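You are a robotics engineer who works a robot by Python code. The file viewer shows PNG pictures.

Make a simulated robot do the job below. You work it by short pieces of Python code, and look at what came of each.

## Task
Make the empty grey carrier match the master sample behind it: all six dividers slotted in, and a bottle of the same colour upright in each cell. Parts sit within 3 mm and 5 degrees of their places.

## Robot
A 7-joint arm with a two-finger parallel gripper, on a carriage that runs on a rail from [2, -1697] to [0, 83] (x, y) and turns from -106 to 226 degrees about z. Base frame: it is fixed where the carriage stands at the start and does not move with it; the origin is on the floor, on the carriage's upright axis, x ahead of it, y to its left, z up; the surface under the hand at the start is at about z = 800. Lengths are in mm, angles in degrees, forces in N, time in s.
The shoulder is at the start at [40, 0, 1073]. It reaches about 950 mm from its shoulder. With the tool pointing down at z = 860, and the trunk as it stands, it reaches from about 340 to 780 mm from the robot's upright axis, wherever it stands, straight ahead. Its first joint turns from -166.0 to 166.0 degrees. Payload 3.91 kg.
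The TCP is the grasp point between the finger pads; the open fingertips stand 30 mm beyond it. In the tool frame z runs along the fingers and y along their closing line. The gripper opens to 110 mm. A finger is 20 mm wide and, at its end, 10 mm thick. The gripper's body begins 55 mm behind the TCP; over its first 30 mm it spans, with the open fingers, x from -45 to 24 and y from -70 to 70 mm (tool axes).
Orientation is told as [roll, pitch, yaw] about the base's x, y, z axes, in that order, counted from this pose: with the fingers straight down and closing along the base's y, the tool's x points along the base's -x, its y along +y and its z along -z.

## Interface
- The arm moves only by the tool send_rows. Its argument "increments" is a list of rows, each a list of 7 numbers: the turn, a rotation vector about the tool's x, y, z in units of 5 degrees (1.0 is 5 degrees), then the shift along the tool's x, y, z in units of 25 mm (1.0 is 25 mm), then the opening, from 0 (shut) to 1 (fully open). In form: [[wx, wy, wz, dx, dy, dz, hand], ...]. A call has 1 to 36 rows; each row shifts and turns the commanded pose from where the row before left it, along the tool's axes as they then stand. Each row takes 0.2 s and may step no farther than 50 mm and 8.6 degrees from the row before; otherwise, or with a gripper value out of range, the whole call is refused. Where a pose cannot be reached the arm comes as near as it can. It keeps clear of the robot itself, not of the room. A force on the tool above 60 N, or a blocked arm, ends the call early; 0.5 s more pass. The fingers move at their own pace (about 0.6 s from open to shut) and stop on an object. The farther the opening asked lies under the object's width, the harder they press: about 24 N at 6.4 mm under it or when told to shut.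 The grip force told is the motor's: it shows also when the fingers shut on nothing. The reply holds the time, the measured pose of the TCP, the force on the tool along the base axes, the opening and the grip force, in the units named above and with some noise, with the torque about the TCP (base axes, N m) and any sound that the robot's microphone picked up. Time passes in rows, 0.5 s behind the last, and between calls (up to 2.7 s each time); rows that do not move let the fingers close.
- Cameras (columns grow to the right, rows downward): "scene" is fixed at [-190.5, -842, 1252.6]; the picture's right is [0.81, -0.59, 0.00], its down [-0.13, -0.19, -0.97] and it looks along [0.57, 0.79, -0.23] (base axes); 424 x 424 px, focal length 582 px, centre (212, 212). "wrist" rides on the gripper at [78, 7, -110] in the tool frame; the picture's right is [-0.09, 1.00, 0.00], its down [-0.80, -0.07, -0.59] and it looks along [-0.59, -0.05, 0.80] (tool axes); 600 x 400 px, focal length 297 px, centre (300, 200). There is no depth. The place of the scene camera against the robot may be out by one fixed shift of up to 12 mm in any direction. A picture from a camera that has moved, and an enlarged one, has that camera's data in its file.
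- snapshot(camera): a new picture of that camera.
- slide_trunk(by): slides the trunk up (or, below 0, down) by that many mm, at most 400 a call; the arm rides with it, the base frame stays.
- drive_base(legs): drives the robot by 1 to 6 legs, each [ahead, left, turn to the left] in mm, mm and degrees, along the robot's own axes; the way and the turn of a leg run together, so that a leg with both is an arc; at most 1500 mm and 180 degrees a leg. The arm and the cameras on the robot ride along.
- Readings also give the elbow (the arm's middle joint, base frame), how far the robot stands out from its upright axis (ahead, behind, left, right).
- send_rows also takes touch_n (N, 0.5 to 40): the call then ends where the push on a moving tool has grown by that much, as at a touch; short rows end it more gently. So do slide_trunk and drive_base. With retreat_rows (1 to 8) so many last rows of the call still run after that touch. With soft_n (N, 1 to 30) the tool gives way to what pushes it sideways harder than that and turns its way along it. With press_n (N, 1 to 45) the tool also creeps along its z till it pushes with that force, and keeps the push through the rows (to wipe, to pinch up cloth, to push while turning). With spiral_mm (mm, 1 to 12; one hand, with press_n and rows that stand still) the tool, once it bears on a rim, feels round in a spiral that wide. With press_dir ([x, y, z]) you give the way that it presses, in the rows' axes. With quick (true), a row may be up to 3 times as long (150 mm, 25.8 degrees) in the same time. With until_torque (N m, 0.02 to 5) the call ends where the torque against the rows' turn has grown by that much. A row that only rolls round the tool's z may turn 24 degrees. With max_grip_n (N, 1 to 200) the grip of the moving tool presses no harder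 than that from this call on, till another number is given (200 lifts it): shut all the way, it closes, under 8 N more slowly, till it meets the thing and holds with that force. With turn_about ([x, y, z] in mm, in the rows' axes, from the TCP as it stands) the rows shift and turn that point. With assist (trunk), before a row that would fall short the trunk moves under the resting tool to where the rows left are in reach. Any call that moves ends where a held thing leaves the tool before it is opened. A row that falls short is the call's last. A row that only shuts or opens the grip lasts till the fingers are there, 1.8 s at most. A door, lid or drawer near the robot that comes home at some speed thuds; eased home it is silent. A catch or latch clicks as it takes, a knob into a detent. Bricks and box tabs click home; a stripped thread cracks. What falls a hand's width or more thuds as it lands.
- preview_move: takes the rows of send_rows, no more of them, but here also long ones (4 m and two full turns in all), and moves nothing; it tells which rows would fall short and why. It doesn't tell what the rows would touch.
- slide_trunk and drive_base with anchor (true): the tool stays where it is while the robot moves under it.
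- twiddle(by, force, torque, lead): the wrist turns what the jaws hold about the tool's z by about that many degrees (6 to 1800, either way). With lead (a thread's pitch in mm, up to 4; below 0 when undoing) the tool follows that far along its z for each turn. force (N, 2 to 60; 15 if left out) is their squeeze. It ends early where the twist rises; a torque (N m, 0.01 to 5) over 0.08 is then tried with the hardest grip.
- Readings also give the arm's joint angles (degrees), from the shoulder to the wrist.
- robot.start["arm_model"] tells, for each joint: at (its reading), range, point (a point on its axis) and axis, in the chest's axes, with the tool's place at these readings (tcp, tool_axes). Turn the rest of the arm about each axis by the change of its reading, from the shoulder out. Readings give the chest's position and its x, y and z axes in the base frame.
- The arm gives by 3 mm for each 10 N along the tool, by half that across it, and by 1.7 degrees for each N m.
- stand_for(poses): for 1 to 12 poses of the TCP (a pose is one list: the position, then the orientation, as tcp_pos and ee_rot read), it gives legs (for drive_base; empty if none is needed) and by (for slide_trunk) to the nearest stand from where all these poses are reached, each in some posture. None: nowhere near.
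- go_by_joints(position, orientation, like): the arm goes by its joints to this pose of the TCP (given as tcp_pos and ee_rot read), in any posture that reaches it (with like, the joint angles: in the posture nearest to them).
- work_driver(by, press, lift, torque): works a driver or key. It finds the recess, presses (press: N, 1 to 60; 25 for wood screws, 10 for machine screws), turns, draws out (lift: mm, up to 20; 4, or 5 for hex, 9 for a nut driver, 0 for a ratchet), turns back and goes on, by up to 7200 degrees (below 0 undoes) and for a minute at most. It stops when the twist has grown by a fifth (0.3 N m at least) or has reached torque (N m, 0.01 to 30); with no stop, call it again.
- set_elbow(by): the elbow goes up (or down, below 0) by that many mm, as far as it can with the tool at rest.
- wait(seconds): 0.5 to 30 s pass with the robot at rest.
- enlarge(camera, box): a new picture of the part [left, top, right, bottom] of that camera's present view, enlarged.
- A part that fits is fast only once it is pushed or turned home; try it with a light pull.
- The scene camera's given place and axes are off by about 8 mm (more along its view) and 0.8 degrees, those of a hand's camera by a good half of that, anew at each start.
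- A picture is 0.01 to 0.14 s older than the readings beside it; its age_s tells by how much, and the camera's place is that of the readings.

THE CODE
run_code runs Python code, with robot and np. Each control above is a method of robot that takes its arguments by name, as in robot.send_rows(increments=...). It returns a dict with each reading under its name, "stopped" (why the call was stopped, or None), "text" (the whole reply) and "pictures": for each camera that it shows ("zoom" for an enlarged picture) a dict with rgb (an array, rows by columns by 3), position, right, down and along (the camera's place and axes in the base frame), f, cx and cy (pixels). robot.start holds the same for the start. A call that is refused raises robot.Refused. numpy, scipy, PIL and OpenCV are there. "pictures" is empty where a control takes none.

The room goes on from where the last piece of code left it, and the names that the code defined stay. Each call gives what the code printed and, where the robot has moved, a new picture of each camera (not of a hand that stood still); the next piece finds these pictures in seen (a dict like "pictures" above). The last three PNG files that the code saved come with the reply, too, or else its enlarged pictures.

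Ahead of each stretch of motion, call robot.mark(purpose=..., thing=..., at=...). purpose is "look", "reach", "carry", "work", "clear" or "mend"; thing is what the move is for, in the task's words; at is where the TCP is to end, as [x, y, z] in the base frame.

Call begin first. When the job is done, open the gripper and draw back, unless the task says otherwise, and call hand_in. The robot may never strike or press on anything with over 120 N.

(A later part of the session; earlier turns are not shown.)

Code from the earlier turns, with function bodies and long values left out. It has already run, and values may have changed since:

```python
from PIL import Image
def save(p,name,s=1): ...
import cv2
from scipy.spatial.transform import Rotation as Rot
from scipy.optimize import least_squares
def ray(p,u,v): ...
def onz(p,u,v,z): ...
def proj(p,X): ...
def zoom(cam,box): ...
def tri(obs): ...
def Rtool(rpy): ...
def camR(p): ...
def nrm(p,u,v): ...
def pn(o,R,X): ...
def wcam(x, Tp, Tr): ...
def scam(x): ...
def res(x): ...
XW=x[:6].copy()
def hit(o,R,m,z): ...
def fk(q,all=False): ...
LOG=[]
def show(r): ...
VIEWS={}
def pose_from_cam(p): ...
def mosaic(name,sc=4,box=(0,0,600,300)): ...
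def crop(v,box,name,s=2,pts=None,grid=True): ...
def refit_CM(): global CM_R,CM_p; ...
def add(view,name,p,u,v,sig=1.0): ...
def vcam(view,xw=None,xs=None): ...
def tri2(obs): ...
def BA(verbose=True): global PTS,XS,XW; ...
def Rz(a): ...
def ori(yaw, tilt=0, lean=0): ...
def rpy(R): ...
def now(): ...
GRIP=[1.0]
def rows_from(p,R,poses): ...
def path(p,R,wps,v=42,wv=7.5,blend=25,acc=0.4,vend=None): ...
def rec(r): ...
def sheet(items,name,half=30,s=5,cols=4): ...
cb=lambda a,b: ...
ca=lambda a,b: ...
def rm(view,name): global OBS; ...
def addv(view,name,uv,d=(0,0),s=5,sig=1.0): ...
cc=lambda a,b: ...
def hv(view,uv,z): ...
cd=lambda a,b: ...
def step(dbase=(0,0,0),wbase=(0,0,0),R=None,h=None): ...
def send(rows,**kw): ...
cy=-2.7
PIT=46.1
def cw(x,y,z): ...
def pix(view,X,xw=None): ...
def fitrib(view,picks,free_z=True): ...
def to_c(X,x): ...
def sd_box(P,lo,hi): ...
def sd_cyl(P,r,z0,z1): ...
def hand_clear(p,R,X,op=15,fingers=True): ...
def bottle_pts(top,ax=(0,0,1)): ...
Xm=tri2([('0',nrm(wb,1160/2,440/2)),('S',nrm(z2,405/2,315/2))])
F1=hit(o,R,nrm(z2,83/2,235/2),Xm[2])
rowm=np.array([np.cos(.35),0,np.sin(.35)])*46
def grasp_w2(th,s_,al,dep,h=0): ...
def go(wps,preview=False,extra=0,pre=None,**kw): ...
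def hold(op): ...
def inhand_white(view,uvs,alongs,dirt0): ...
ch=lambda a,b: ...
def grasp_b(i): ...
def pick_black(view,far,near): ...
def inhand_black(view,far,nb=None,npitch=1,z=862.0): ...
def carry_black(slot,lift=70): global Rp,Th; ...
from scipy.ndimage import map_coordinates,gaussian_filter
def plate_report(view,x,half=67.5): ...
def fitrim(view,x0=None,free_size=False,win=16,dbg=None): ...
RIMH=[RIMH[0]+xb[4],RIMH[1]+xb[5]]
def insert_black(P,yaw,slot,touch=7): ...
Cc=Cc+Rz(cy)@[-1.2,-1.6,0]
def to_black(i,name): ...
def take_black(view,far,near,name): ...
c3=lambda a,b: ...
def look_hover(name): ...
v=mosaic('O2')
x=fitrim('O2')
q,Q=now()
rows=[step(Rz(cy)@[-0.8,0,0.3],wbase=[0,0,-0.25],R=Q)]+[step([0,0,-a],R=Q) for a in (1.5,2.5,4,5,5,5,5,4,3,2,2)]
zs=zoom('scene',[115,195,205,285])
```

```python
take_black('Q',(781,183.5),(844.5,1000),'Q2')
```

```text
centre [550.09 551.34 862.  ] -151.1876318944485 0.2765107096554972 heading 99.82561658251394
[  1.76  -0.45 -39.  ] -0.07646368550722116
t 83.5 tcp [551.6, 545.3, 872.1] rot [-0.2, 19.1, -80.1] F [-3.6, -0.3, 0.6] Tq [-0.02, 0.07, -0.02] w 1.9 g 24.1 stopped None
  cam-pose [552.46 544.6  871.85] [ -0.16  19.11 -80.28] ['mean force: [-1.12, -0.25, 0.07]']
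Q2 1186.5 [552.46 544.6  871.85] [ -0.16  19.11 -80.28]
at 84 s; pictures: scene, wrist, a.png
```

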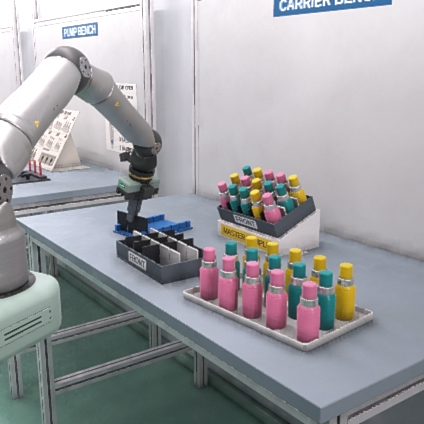

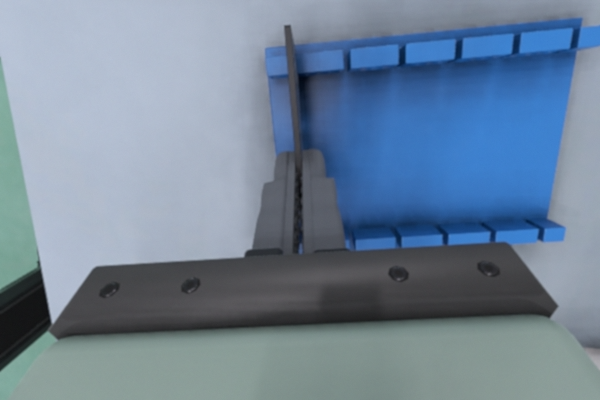

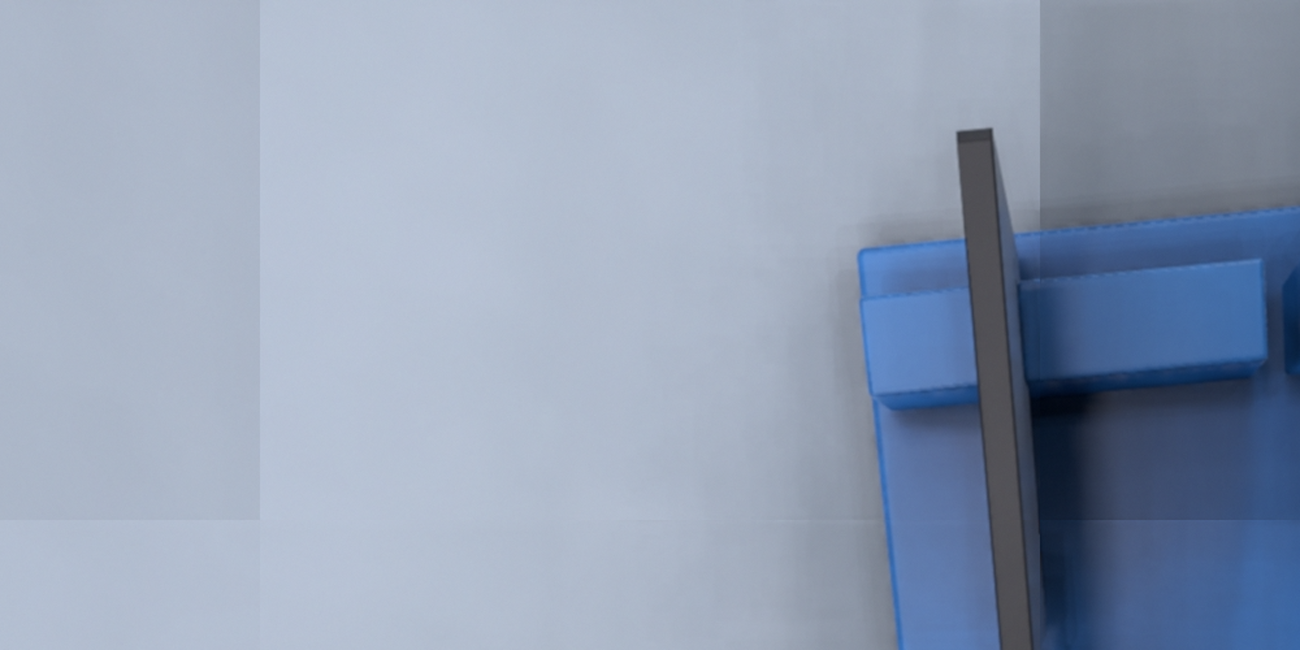

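```python
HP,dirt=inhand_black('Q2',c3(975.5,141.5),z=862.1)
Cc=Cc+Rz(cy)@[0.5,1.0,0]
r=carry_black(3)
P,yaw=look_hover('R')
```

```text
in hand [ 3.53  0.34 11.54] [ 0.94 -0.    0.33]
t 87.5 tcp [499.4, 219.3, 934.2] rot [0.0, 19.1, -2.5] F [0.5, -0.1, 0.1] Tq [0.02, 0.02, -0.03] w 1.9 g 24.0 stopped None
  rows 18 cam-pose [500.06 218.11 934.19] [ 0.15 19.15 -2.57] err [ 2.58 -0.66 -0.06] [0.14 0.03 0.13] []
R 1186.5 [500.06 218.11 934.19] [ 0.15 19.15 -2.57]
R rim: shift [-0.7  -0.73 -0.22 -0.18 -0.04  0.  ] inliers per side [35, 58, 37, 8] of 140 rms 0.41
bottom edge front/mid/back [-65.01 -69.82 868.71] [  2.49 -69.5  868.66] [ 69.99 -69.19 868.62] yaw 0.27 lean 0.14
at 88 s; pictures: scene, wrist, a.png, b.png
```

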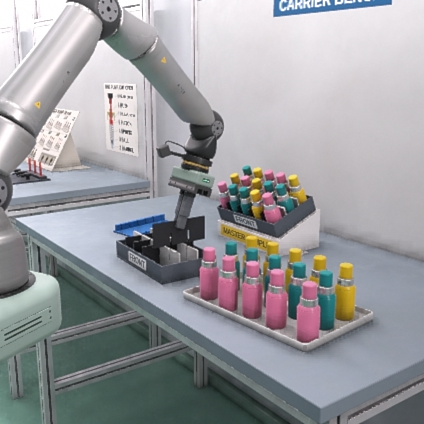

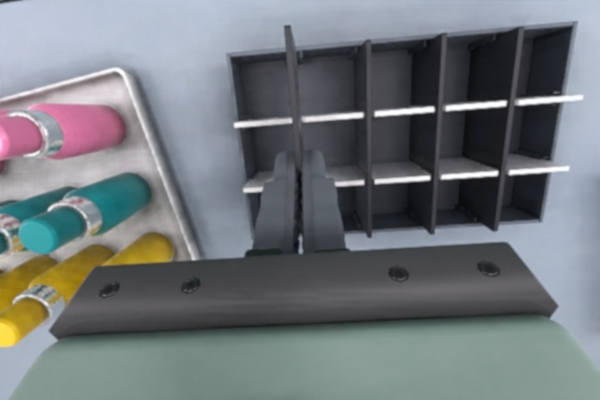

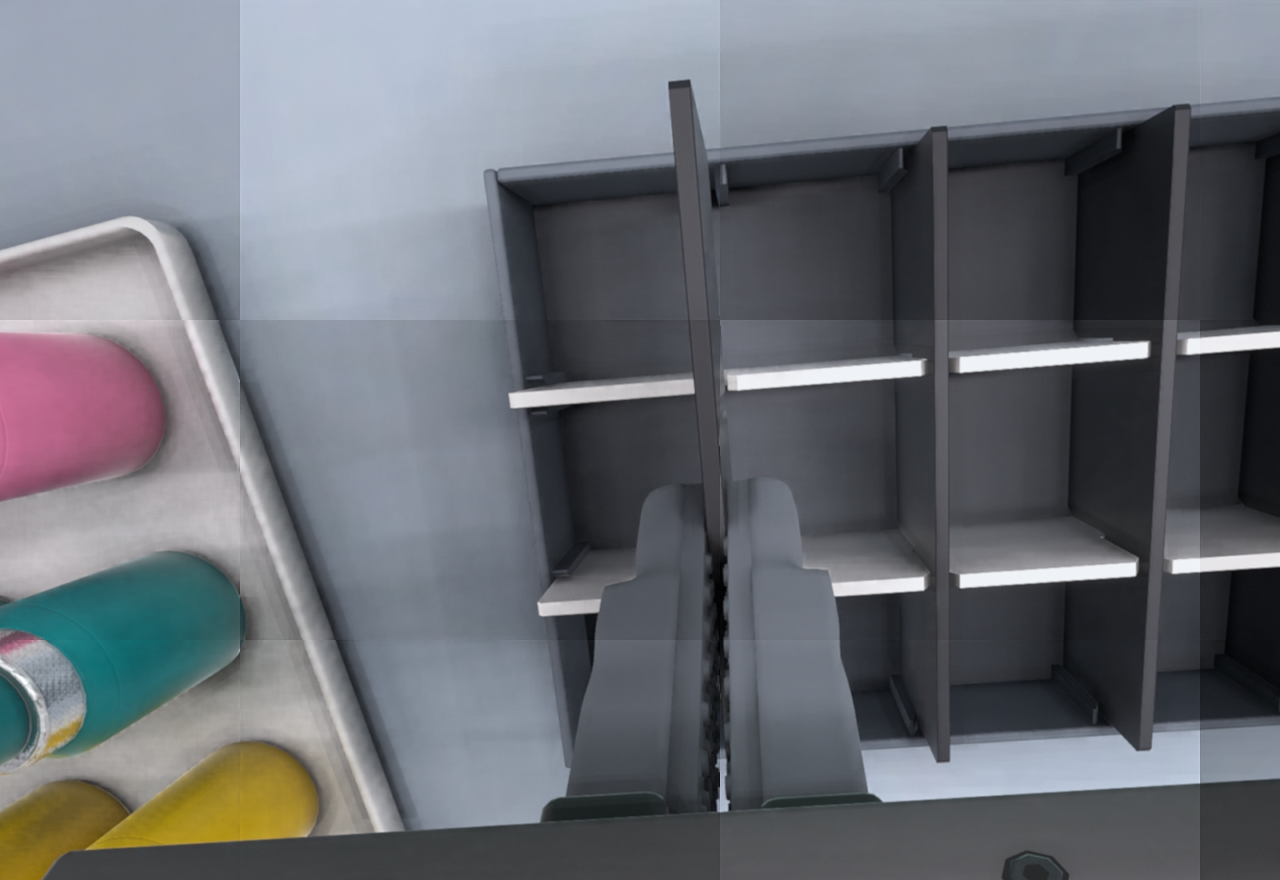

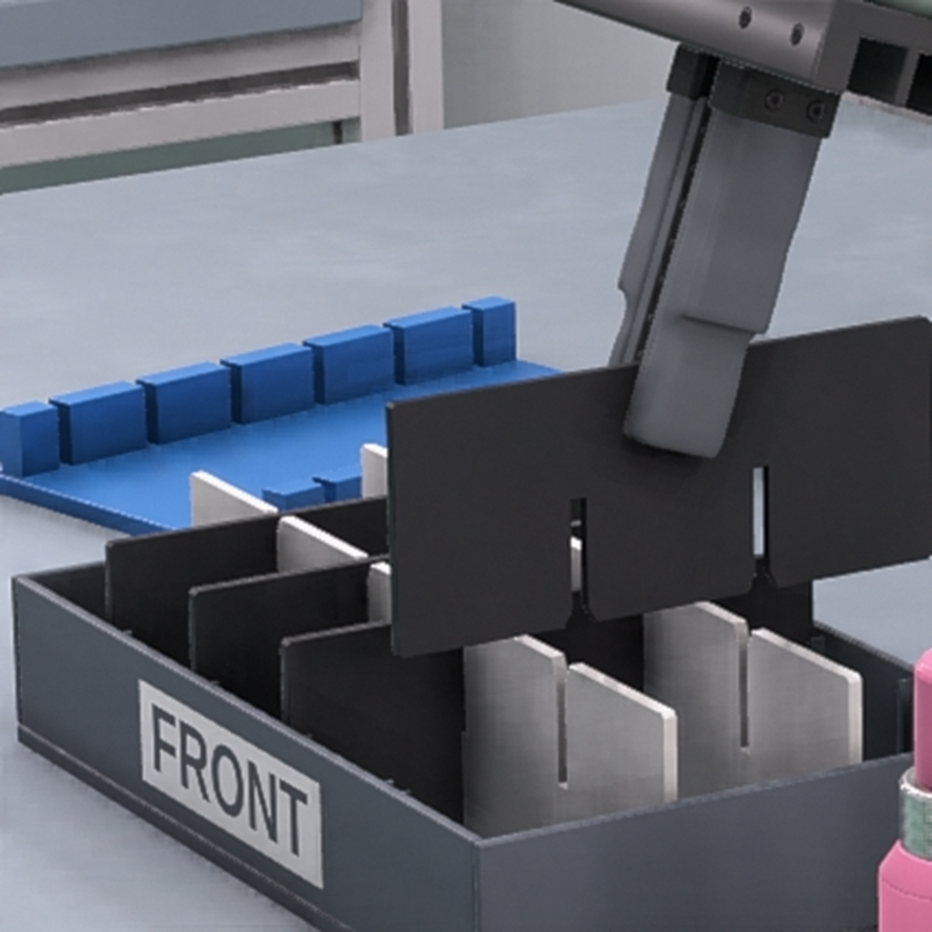

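```python
P[0]=2.3; P[1]=-69.35
r=insert_black(P,0.2,3)
zs=zoom('scene',[115,195,215,295]); save(zs,'b.png',2.2)
```

```text
t 89.8 tcp [497.4, 218.3, 906.2] rot [-0.1, 19.2, -2.6] F [0.2, 0.8, -0.6] Tq [-0.01, 0.03, 0.0] w 1.9 g 23.5 stopped stopped in row 9: the force on the tool changed by as much as was asked; the commanded pose now lies on the row's line, as far along as the tool got
  cam-pose [498.44 219.12 906.43] [ 0.11 19.24 -2.59] []
went down 27.760159632822706 of 64.16403770347767 rows 16
at 90 s; pictures: scene, wrist, b.png
```

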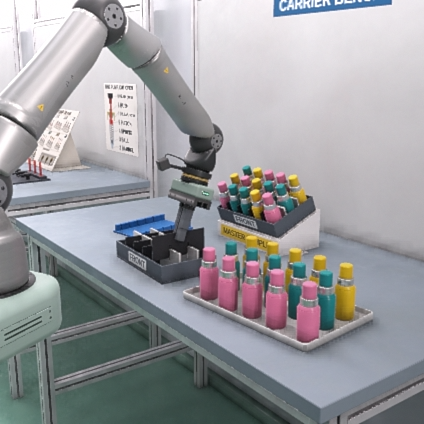

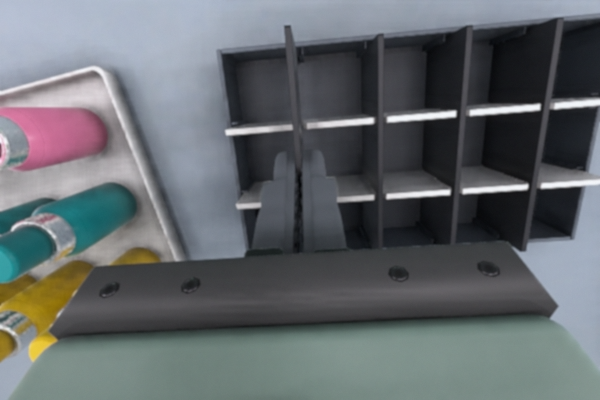

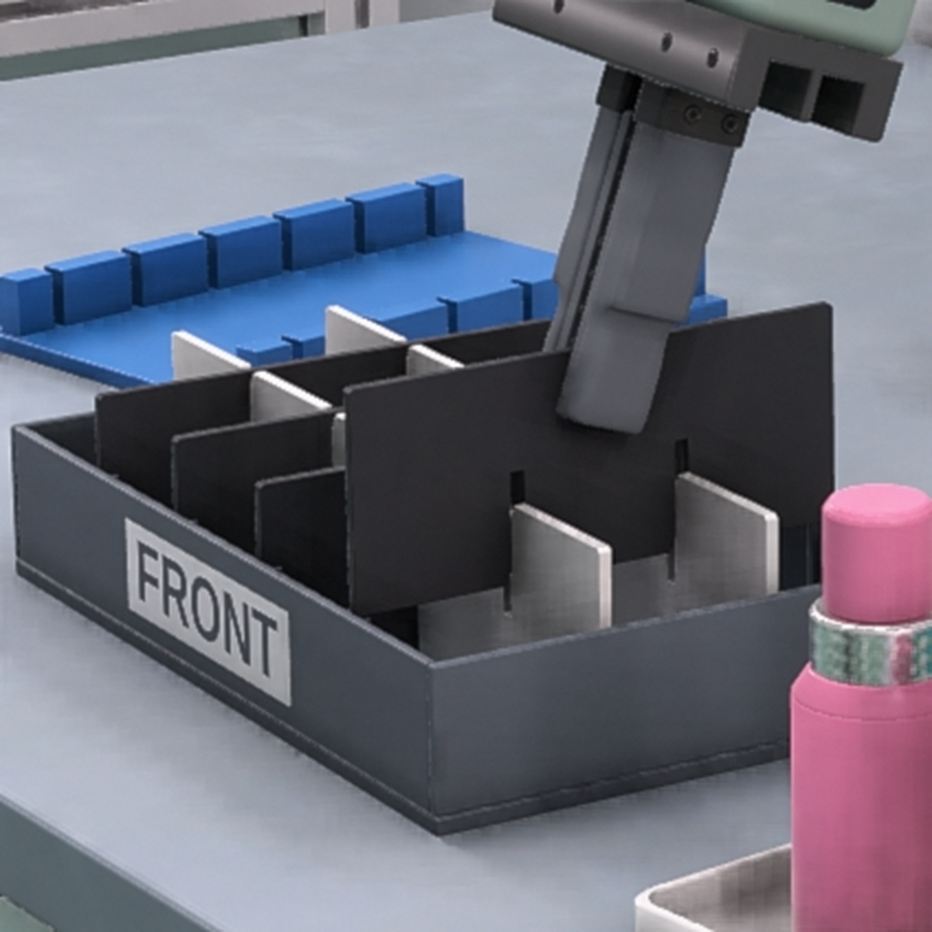

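```python
v=mosaic('R2'); x=fitrim('R2'); P,yaw=plate_report('R2',x)
crop(v,(1000,40,1400,600),'a.png',2)
save(zoom('scene',[140,248,165,273]),'b.png',1.6)
print(r['text'])
```

```text
R2 1186.5 [498.44 219.12 906.43] [ 0.11 19.24 -2.59]
R2 rim: shift [-0.08  1.28  0.26 -0.07 -0.    0.  ] inliers per side [0, 54, 15, 14] of 84 rms 0.32
bottom edge front/mid/back [-67.56 -70.79 840.6 ] [ -0.06 -70.62 840.44] [ 67.44 -70.46 840.27] yaw 0.14 lean 0.1
t: 89.8
tcp_pos: [497.4, 218.3, 906.2]
ee_rot: [-0.1, 19.2, -2.6]
wrist_force: [0.2, 0.8, -0.6]
wrist_torque: [-0.01, 0.03, 0.0]
width: 1.9
grasp_force: 23.5
joint angles: [10.0, 39.2, -5.5, 98.4, 9.0, 61.5, 7.9]
elbow: [294.6, 172.4, 1336.9]
joints allow a turn about the tool's z of: [210.0, -240.0]
trunk travel left (down, up): [-514.0, 76.0]
robot x, y, heading: [-1.2, 87.8, 25.7]
stands out: [623.0, 973.0, 242.0, 1847.0]
chest position: [-0.1, 86.8, 1069.1]
chest axes: [[0.9001, 0.4358, 0.0001], [-0.4358, 0.9001, 0.0], [0.0, 0.0, 1.0]]
stopped in row 9: the force on the tool changed by as much as was asked; the commanded pose now lies on the row's line, as far along as the tool got
at 90 s; pictures: a.png, b.png
```

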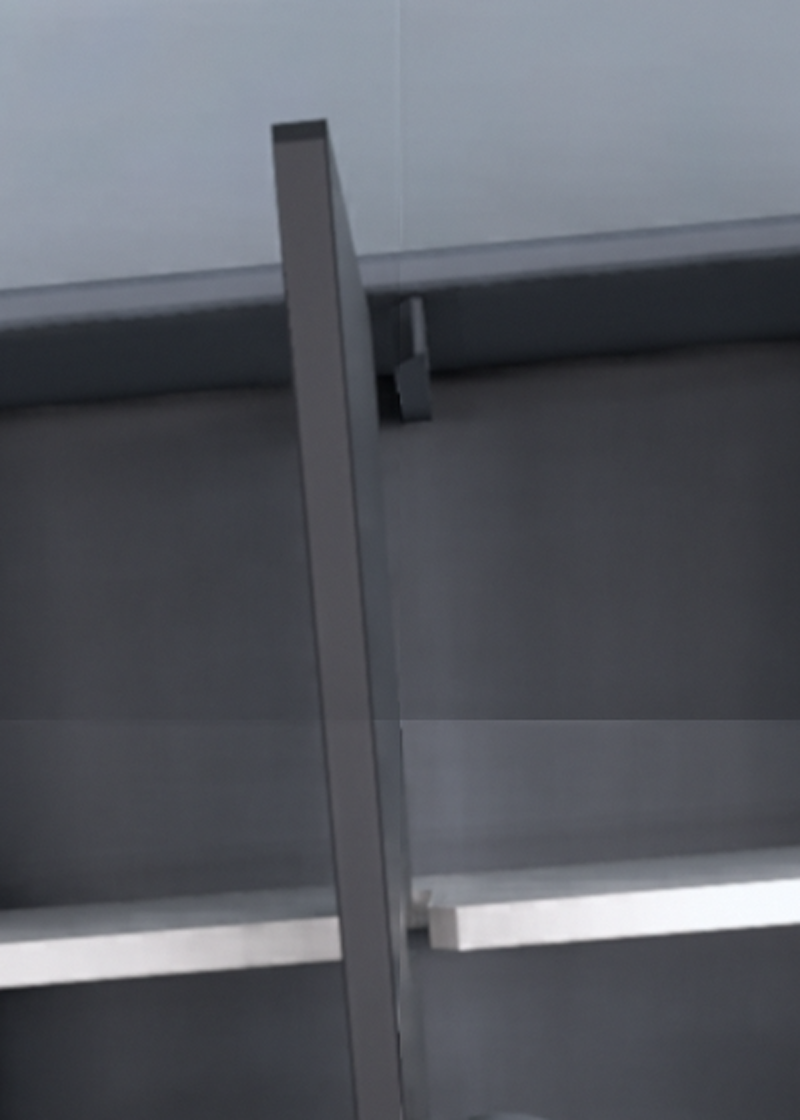

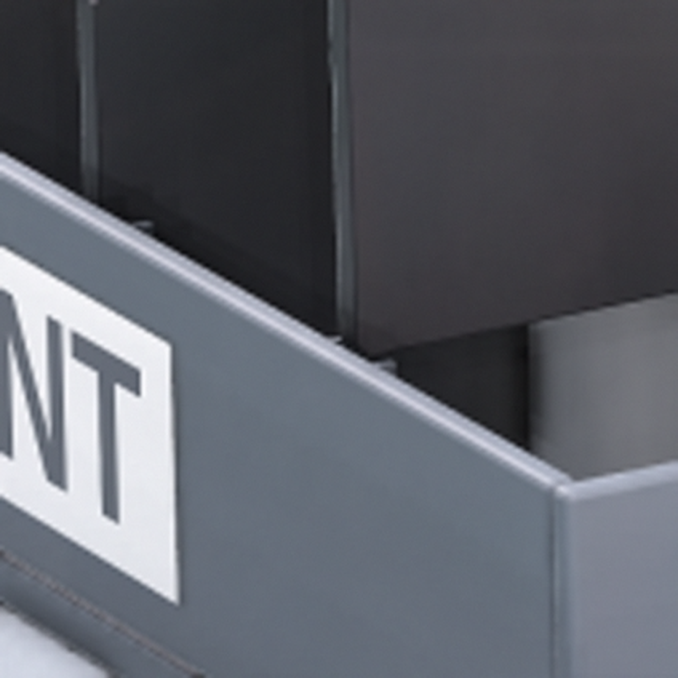

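```python
q,Q=now()
robot.mark(purpose='carry',thing='black short divider',at=(q-[0.8,-1,36]).tolist())
rows=[step(Rz(cy)@[-0.8,0.9,0.3],R=Q)]+[step([0,0,-a],R=Q) for a in (1.5,2.5,4,5,5,5,5,4,3,2.5,2)]
r=send(rows,touch_n=7); print(q[2]-now()[0][2])
zs=zoom('scene',[115,195,215,295]); save(zs,'b.png',2.2)
```

```text
t 92.8 tcp [496.2, 218.3, 870.9] rot [0.1, 19.4, -2.7] F [-0.2, 0.2, 0.1] Tq [0.01, 0.08, -0.04] w 1.9 g 24.0 stopped stopped in row 12: the force on the tool changed by as much as was asked; the commanded pose now lies on the row's line, as far along as the tool got
  cam-pose [496.45 218.83 871.65] [ 0.06 19.37 -2.62] []
34.775561766920305
at 93 s; pictures: scene, wrist, b.png
```

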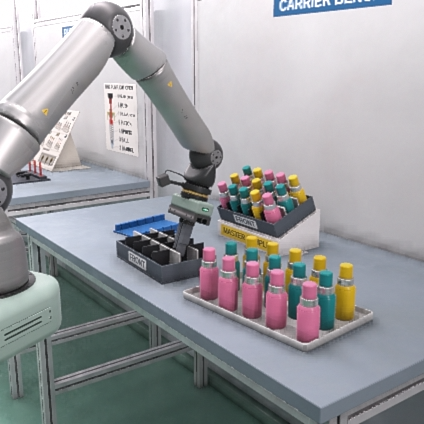

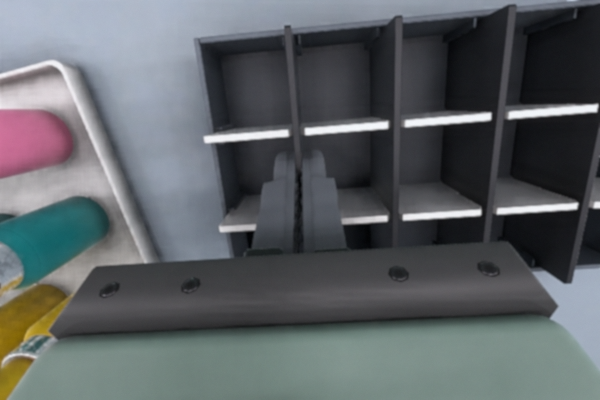

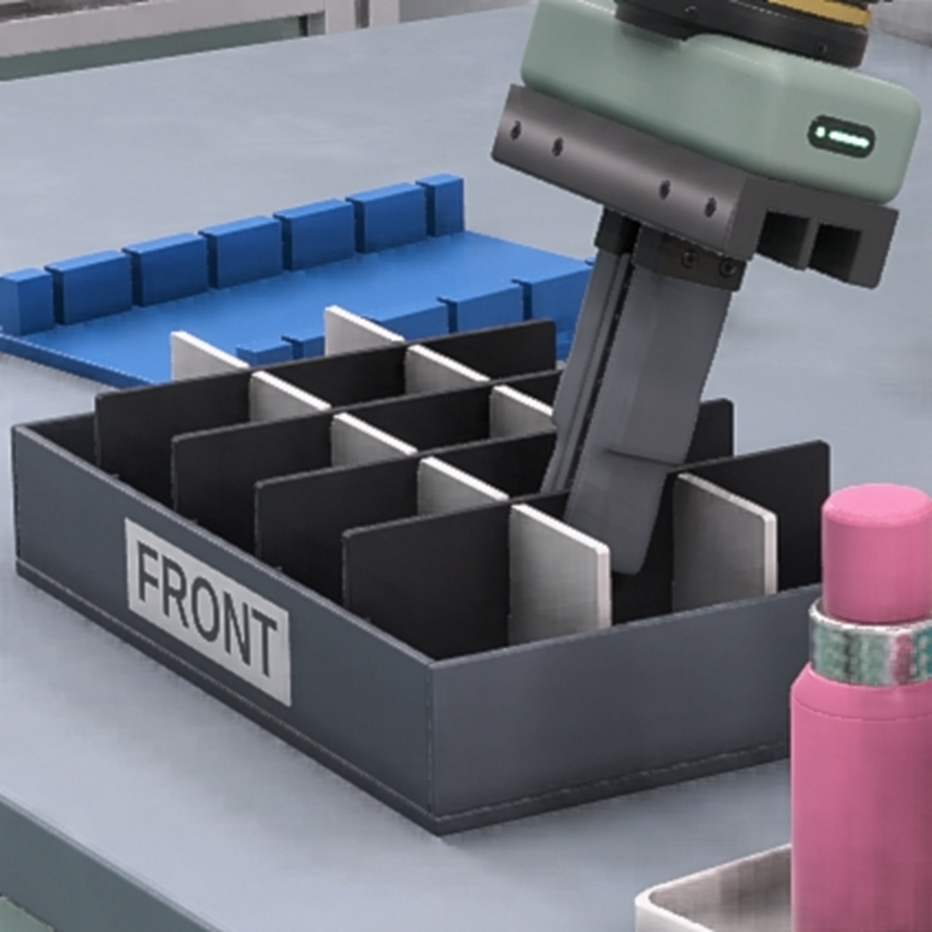

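```python
zm=zoom('scene',[212,158,312,258]); o,R=vcam('S'); im=cv2.resize(zm['rgb'],None,fx=2.3,fy=2.3,interpolation=cv2.INTER_CUBIC)
def cname(c):
    h=cv2.cvtColor(np.uint8([[c]]),cv2.COLOR_RGB2HSV)[0,0,0]*2; return 'y' if 30<h<75 else 't' if 150<h<210 else 'p' if h>300 else '?'
LAY=[]
for i in range(3):
    row=[]
    for j in range(5):
        u=pn(o,R,F1+i*rowm+(Xm-F1)*j/4)*zm['f']+[zm['cx'],zm['cy']]; a,b=np.round(u).astype(int)
        row.append(cname(zm['rgb'][b+2:b+7,a-2:a+3].reshape(-1,3).mean(0))); cv2.putText(im,f'{i}{j}',(int(u[0]*2.3)-14,int(u[1]*2.3)+6),0,.7,(0,0,0),2)
    LAY.append(row)
print(LAY); Image.fromarray(im).save('a.png')
zp=zoom('scene',[180,238,250,308]); save(zp,'b.png',2.3); print(zp['f']*2.3/((PTS['p5']-o)@R[:,2]))
for k in sorted(PTS):
    if k[0] in 'pty' and len(k)==2: print(k,PTS[k])
```

```text
code61:3: RuntimeWarning: overflow encountered in scalar multiply
  h=cv2.cvtColor(np.uint8([[c]]),cv2.COLOR_RGB2HSV)[0,0,0]*2; return 'y' if 30<h<75 else 't' if 150<h<210 else 'p' if h>300 else '?'
[['?', 't', 't', 'y', '?'], ['y', '?', 'y', 't', 't'], ['t', 'y', '?', '?', 'y']]
7.0196857384643625
p1 [ 475.83 -206.31  906.53]
p2 [ 473.09 -129.26  905.97]
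p3 [466.61 -69.41 905.92]
p4 [450.43 -17.8  905.91]
p5 [454.26  49.63 906.13]
t1 [ 538.66 -182.98  905.23]
t2 [ 532.2  -123.19  905.19]
t3 [526.13 -63.25 905.86]
t4 [520.17  -3.41 905.52]
t5 [514.33  56.34 905.31]
y1 [ 598.17 -177.16  905.52]
y2 [ 591.93 -117.07  905.32]
y3 [585.75 -57.09 905.51]
y4 [579.75   2.87 905.96]
y5 [573.44  62.41 906.15]
at 93 s; pictures: a.png, b.png
```

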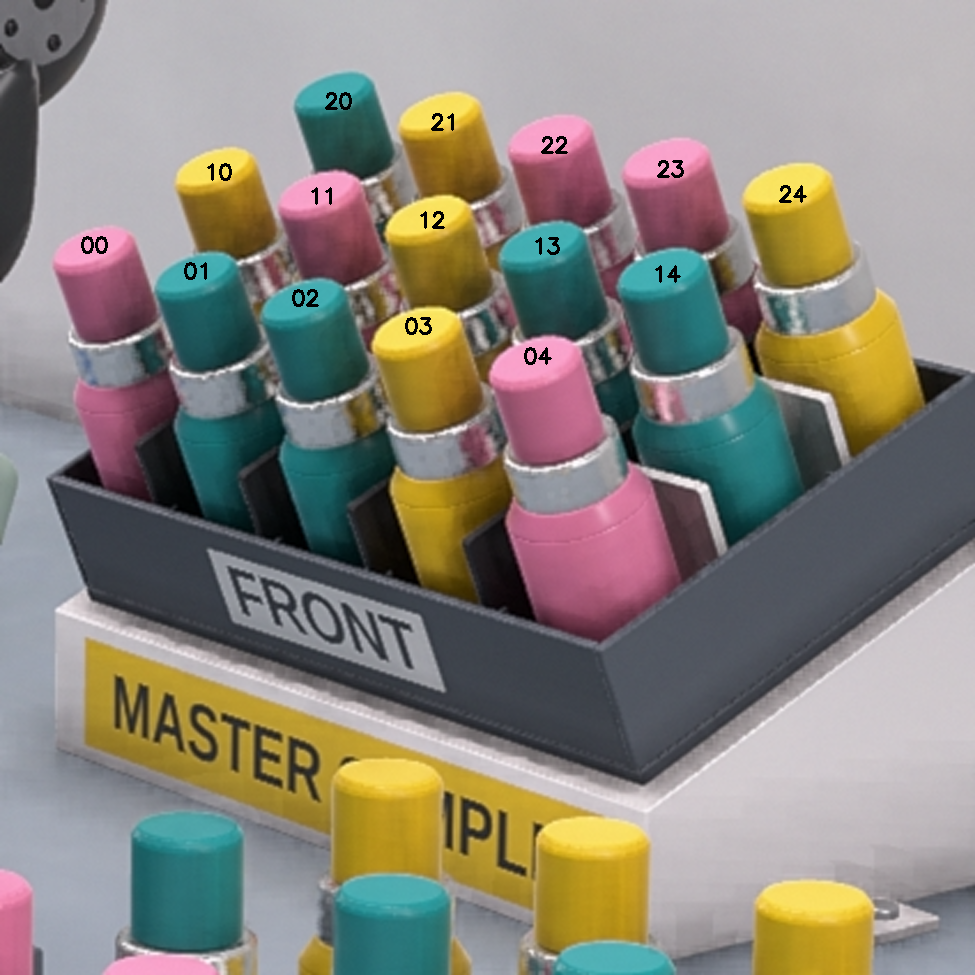

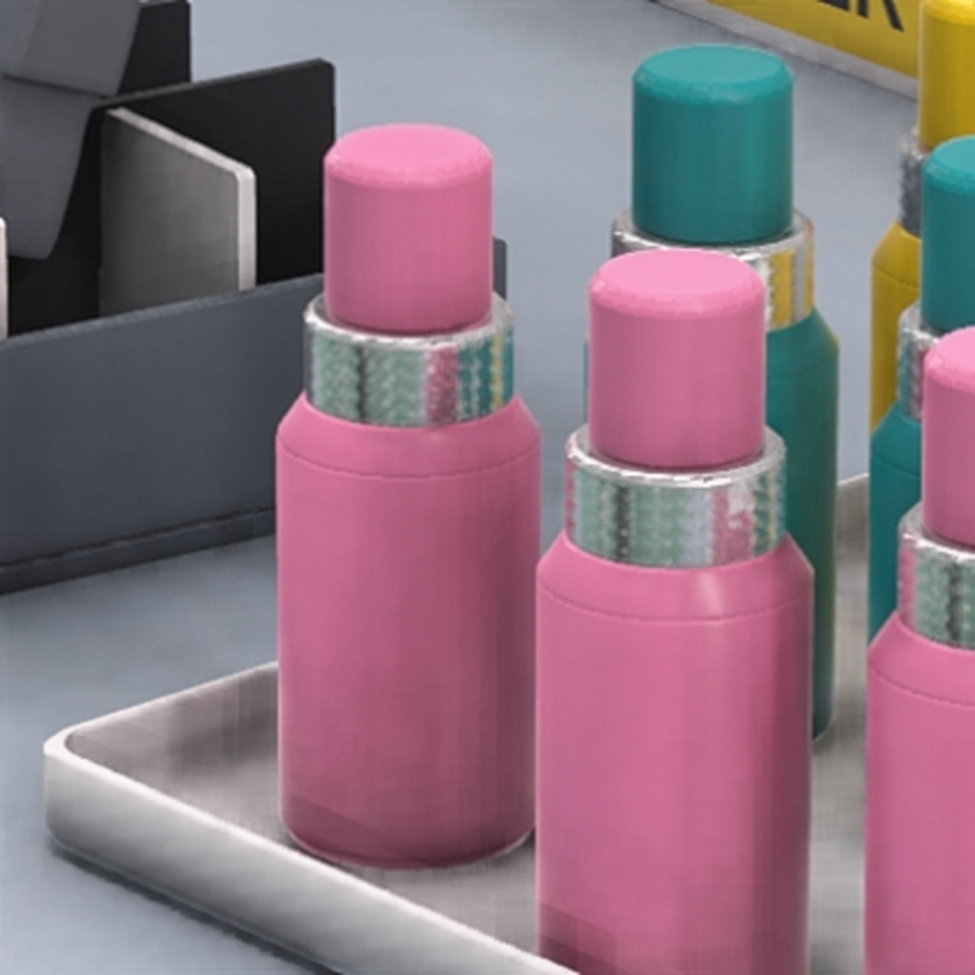

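```python
LAY=[list('pttyp'),list('ypytt'),list('typpy')]
CN=dict(p='pink',t='teal',y='yellow')
BOT={k:np.r_[PTS[k][:2],905.7] for k in PTS if k[0] in 'pty' and len(k)==2}
JOBS=[(f'{LAY[i][j]}{5-j}',i,j) for j in range(5) for i in (2,1,0)]; print(JOBS)
PLACED={}
RB=ori(-2.8,0); ZG=905.7-18+30
CMD={}
def est():
    q,Q=now(); return (q+np.array(LOG[-1]['tcp_pos']))/2,Rot.from_matrix([Q,Rtool(LOG[-1]['ee_rot'])]).mean().as_matrix()
def run(poses,pre=(),post=(),**kw):
    rows=list(pre)+rows_from(CMD['p'],CMD['R'],poses)+list(post)
    r=robot.send_rows(increments=rows,**kw); GRIP[0]=rows[-1][6]; LOG.append(r); show(r)
    if poses: CMD['p'],CMD['R']=poses[-1][0].copy(),poses[-1][1]
    q,Q=est(); e=q-CMD['p']; w=Rot.from_matrix(Q@CMD['R'].T).as_rotvec()
    if r['stopped']: CMD['p'][2]=q[2]; e[2]=0
    if poses: CMD['p']=CMD['p']+0.2*e; CMD['R']=Rot.from_rotvec(0.2*w).as_matrix()@CMD['R']
    print('   rows',len(rows),'err',e,np.degrees(w),[l for l in r['text'].split('\n') if any(s in l.lower() for s in('sound','heard','reach'))]); return r
CMD['p'],CMD['R']=est()
def reach_bottle(k,rise,last):
    p,R=CMD['p'],CMD['R']; Tg=np.r_[BOT[k][:2],ZG]
    robot.mark(purpose='clear',thing=last,at=(p+[0,0,rise]).tolist())
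    run([],pre=[hold(33 if rise<50 else 17)])
    robot.mark(purpose='reach',thing=CN[k[0]]+' bottle',at=Tg.tolist())
    zt=ZG+36
    wps=[(np.r_[p[:2],max(p[2]+rise,0)],R,None,24),(np.r_[Tg[:2],zt],RB,37,45),(Tg,RB,37,17)]
    ps=path(p,R,wps,blend=14)
    obs=np.vstack([bottle_pts(b) for n,b in {**BOT,**PLACED}.items()])
    print('   clearance',min(min(hand_clear(a,b,obs,op=c*110).values()) for a,b,c in ps))
    return run(ps)
r=reach_bottle('t5',80,'last black divider')
v=mosaic('T1',box=(0,0,600,200)); crop(v,(400,0,2000,800),'a.png',0.85)
save(zoom('scene',[190,200,270,280]),'b.png',2)
```

```text
[('t5', 2, 0), ('y5', 1, 0), ('p5', 0, 0), ('y4', 2, 1), ('p4', 1, 1), ('t4', 0, 1), ('p3', 2, 2), ('y3', 1, 2), ('t3', 0, 2), ('p2', 2, 3), ('t2', 1, 3), ('y2', 0, 3), ('y1', 2, 4), ('t1', 1, 4), ('p1', 0, 4)]
t 93.4 tcp [496.0, 218.4, 870.9] rot [-0.2, 18.9, -2.7] F [0.8, 0.0, 1.0] Tq [0.0, 0.0, -0.03] w 17.0 g 0.2 stopped None
   rows 1 err [-0.02 -0.02 -0.06] [-0.28 -0.43  0.01] []
   clearance 6.1
t 96.0 tcp [513.5, 54.7, 916.6] rot [-0.2, -0.5, -2.7] F [-0.3, -0.6, -0.1] Tq [-0.01, -0.02, 0.02] w 37.2 g 0.1 stopped None
   rows 11 err [-1.48 -1.59 -0.76] [-0.16 -0.49  0.05] []
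T1 1186.5 [512.2   54.82 917.28] [-0.07 -0.49 -2.8 ]
at 96 s; pictures: scene, wrist, a.png, b.png
```

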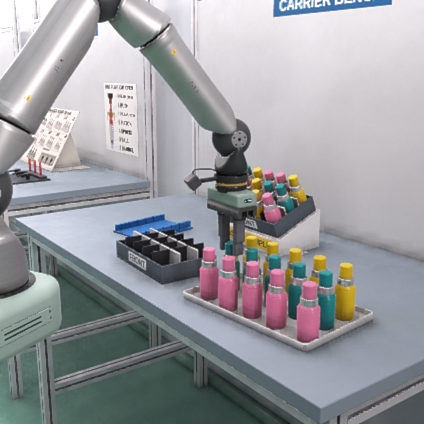

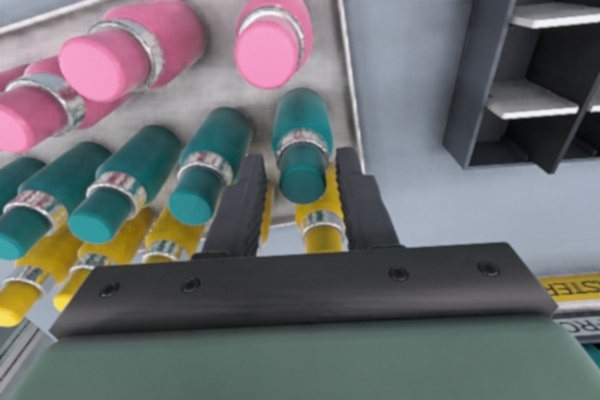

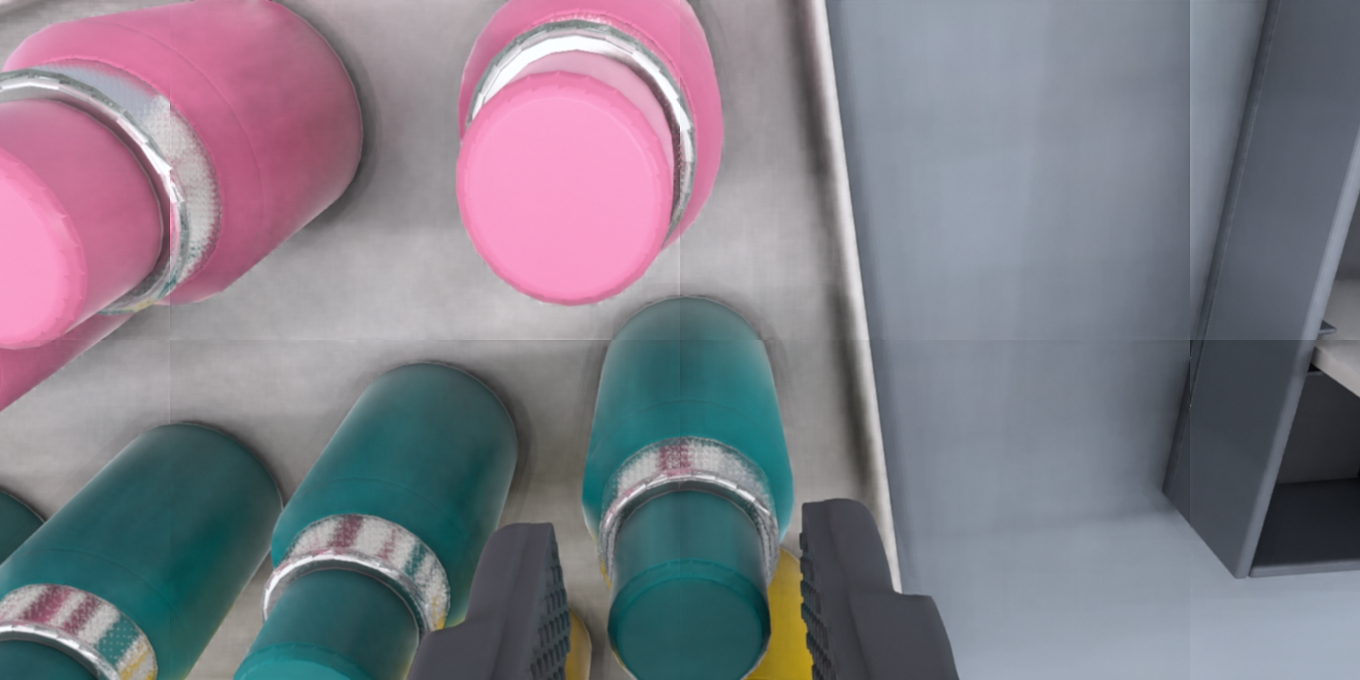

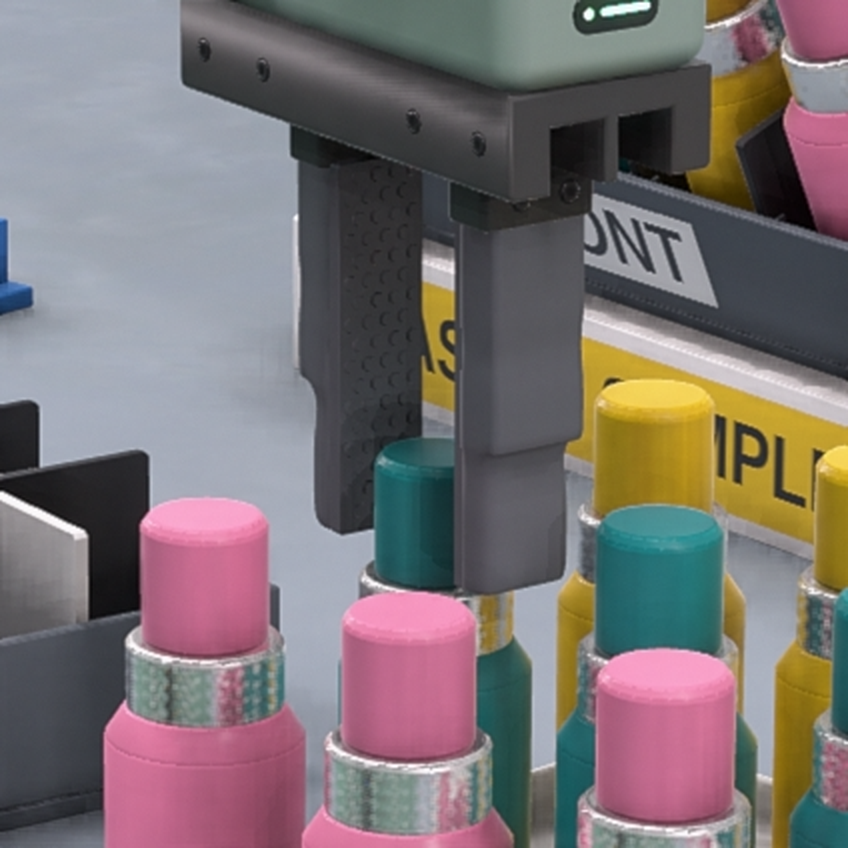

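```python
HB=103.2
def fitbottle(view,ztop,x0=(0,0),dbg=None,tilt0=None):
    """bottle in the tool frame: top centre (x,y,ztop), bottom centre"""
    v=VIEWS[view]; o,R=wcam(XW,np.zeros(3),np.eye(3)); px=lambda X: pn(o,R,X)*v['f']+[v['cx'],v['cy']]
    sub=v['rgb'][200:950,950:1450].astype(np.float32); sub=cv2.GaussianBlur(sub,(0,0),1.0)
    chrom=(sub+8)/(sub+8).sum(2,keepdims=True)-1/3
    def samp(u): return np.stack([map_coordinates(chrom[...,c],[u[...,1]-200.5,u[...,0]-950.5],order=1,mode='nearest') for c in range(3)],-1)
    def model(x):
        top=np.array([x[0],x[1],x[4]]); bot=np.array([x[2],x[3],x[4]+HB]); P=[];N=[]
        c=lambda d: top+(bot-top)*d/HB
        vv=(o-top)[:2]; a0=np.arctan2(vv[1],vv[0]); D_=np.linalg.norm(vv)
        def addp(d,r_,a): n=np.array([np.cos(a),np.sin(a),0]); P.append(c(d)+r_*n); N.append(n)
        for a in np.linspace(-65,65,27): addp(HB-1.8,18.9,a0+np.radians(a))
        for d in np.linspace(48,96,13):
            for sg in(1,-1): addp(d,19,a0+sg*np.arccos(19/D_))
        for a in np.linspace(115,245,19): addp(0.8,11.6,a0+np.radians(a))
        return np.array(P),np.array(N),c
    x=np.array([x0[0],x0[1],x0[0],x0[1],ztop],float)
    for w in (22,10,5):
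        P,N,c=model(x); u=px(P); n=px(P+N)-u
        # image normal from neighbouring silhouette geometry
        for i in range(27,53):
            t=px(P[i]+[0,0,1])-u[i]; m_=np.array([t[1],-t[0]]); n[i]=m_*np.sign(m_@n[i])
        n/=np.linalg.norm(n,axis=1)[:,None]
        col=samp(px(c(70)+[19,0,0])[None])[0]; k0=np.linalg.norm(col); col/=k0
        ss=np.arange(-w-2,w+2.01,.25); pr=samp(u[:,None]+ss[None,:,None]*n[:,None])@col/k0
        gr=pr[:,:-16]-pr[:,16:]; k=gr.argmax(1); s_=ss[8:-8][k]; ok=(gr.max(1)>.25)&(np.abs(s_)<w); m=u+s_[:,None]*n
        f=lambda y: np.r_[((px(model(y)[0])-m)*n).sum(1)[ok],(y[4]-ztop)/1.0,(y[0]-y[2])/3,(y[1]-y[3])/3]
        S=least_squares(f,x,loss='soft_l1' if w==22 else 'cauchy',f_scale=1.); x=S.x
    rr=np.full(len(ok),9.);rr[ok]=S.fun[:-3]; inl=np.abs(rr)<2
    print(view,'bottle top',x[[0,1,4]],'bottom',x[2:4],'inliers arc/sides/cap',inl[:27].sum(),inl[27:53].sum(),inl[53:].sum(),'rms',np.sqrt((rr[inl]**2).mean()).round(2))
    if dbg: crop(v,(950,250,1450,900),dbg,1.5,pts=px(model(x)[0]))
    return x
v=mosaic('T1',box=(150,0,450,300))
xb=fitbottle('T1',917-905.7,dbg='a.png')
print(v['Tp']+v['Tr']@[xb[0],xb[1],xb[4]],v['Tp']+v['Tr']@[xb[2],xb[3],xb[4]+HB],BOT['t5'])
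```

```text
T1 1186.5 [512.2   54.82 917.28] [-0.07 -0.49 -2.8 ]
T1 bottle top [-0.06  1.22 10.14] bottom [0.5  1.21] inliers arc/sides/cap 14 25 19 rms 0.66
[512.4   56.02 907.14] [512.71  55.86 803.94] [514.33  56.34 905.7 ]
at 96 s; pictures: a.png
```

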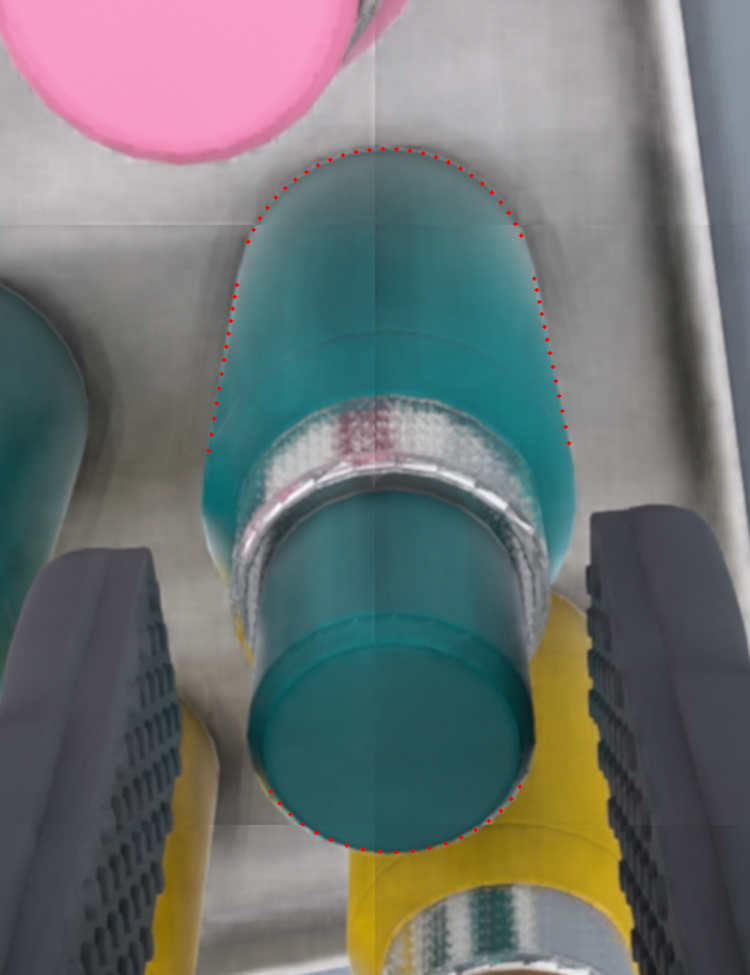

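```python
CX=[-46.3,0,46.3]; CY=[92.4,46.1,0,-46.1,-92.4]
CMD['R']=est()[1]
def carry_bottle(k,i,j,fix=None):
    global ZT
    if fix is not None:
        run([(CMD['p']+fix,RB,33/110)],post=[hold(0),hold(0)])
    else: run([],pre=[hold(0),hold(0)])
    if not 20<LOG[-1]['width']<26: print('odd width'); return False
    ZT=est()[0][2]-906.2
    p,R=CMD['p'],CMD['R']; Th=cw(CX[i],CY[j],868.5+HB+ZT); zc=Th[2]+8
    robot.mark(purpose='carry',thing=CN[k[0]]+' bottle',at=(Th-[0,0,64]).tolist())
    others={n:b for n,b in {**BOT,**PLACED}.items() if n!=k}
    best=None
    for y1,y2 in ((0,0),(0,45),(45,0),(45,45),(45,70),(70,45),(70,70)):
        wps=[(p+[0,0,22],RB,0,16),(np.r_[p[:2],zc-(14 if y1 else 0)],RB,0,30)]
        if y1: wps.append((np.r_[p[:2]+[-0.1*y1,y1],zc],RB,0,40))
        if y2: wps.append((np.r_[(Th-Rz(cy)@[0,y2,0])[:2],zc],RB,0,45))
        wps+=[(np.r_[Th[:2],zc],RB,0,45 if not y2 else 35),(Th,RB,0,14)]
        ps=path(p,R,wps,blend=16); Q=np.array([p]+[a for a,b,c in ps]); t=np.linspace(0,len(Q)-1,300); Q=np.stack([np.interp(t,np.arange(len(Q)),Q[:,c]) for c in range(3)],1)
        zb=Q[:,2]-ZT-HB; cl=99
        for n,b in others.items():
            rad=np.where(zb<866,19,np.where(zb<884,16,12)); cl=min(cl,(np.hypot(*(Q[:,:2]-b[:2]).T)-19-rad).min())
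        loc=(Q-Cc)@Rz(cy); over=(np.abs(loc[:,0])<90)&(np.abs(loc[:,1])<137); low=zb[over].min()
        if best is None or cl>best[0]+1.5: best=(cl,low,ps,y1,y2)
        if cl>10.5: break
    print('   side clearance',round(best[0],1),'lowest over carrier',round(best[1],1),best[3:])
    if best[0]<7 or best[1]<865: print('not safe'); return False
    r=run(best[2]); return r['stopped'] is None
def look_bottle(k,i,j,dbg=True):
    v=mosaic('hov',box=(0,0,600,300)); x=fitrim('hov'); xb=fitbottle('hov',ZT,dbg='b.png' if dbg else None)
    P=to_c(v['Tp']+v['Tr']@[xb[2],xb[3],xb[4]+HB],x); Pt=to_c(v['Tp']+v['Tr']@[xb[0],xb[1],xb[4]],x)
    print('   bottom off cell centre',P[:2]-[CX[i],CY[j]],'z',P[2].round(1),'top off',Pt[:2]-[CX[i],CY[j]])
    if dbg:
        W=lambda Q: np.r_[Cc[:2],0]+Rz(cy)@(x[:3]+Rz(x[3])@np.array(Q,float))
        pts=[pix('hov',W([a*PIT,b*PIT,860.5])) for a in(-.5,.5) for b in(-1.5,-.5,.5,1.5)]+[pix('hov',W([a*RIMH[0],b*RIMH[1],841])) for a in(-1,1) for b in (-1,1)]
        crop(v,(200,0,2200,1100),'a.png',0.65,pts=pts)
    return P,Pt,x
k,i,j=JOBS[0]
if carry_bottle(k,i,j,fix=np.array([0,1.0,0])): P,Pt,xc=look_bottle(k,i,j)
save(zoom('scene',[115,170,215,270]),'c.png',2)
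```

```text
t 96.8 tcp [513.8, 56.9, 916.1] rot [0.3, -0.1, -2.8] F [0.4, 0.7, 0.0] Tq [-0.03, -0.04, 0.02] w 22.7 g 23.6 stopped None
   rows 3 err [-0.01  0.02 -0.91] [ 0.26 -0.1  -0.01] []
   side clearance 21.2 lowest over carrier 868.5 (0, 0)
t 99.8 tcp [544.7, 381.1, 983.8] rot [-0.3, 0.1, -2.9] F [0.0, 0.1, -1.1] Tq [-0.02, 0.02, -0.01] w 22.7 g 23.8 stopped None
   rows 13 err [-0.21  1.81  1.88] [-0.24  0.09 -0.1 ] []
hov 1186.5 [545.41 380.42 984.24] [-0.19  0.06 -2.89]
hov rim: shift [-0.81 -1.5  -0.68 -0.04  0.   -0.  ] inliers per side [19, 0, 3, 26] of 50 rms 0.33
hov bottle top [-0.31 -0.09 10.68] bottom [0.91 0.26] inliers arc/sides/cap 9 24 18 rms 0.65
   bottom off cell centre [-0.19  2.89] z 871.0 top off [1.13 2.88]
at 100 s; pictures: scene, wrist, b.png, a.png, c.png
```

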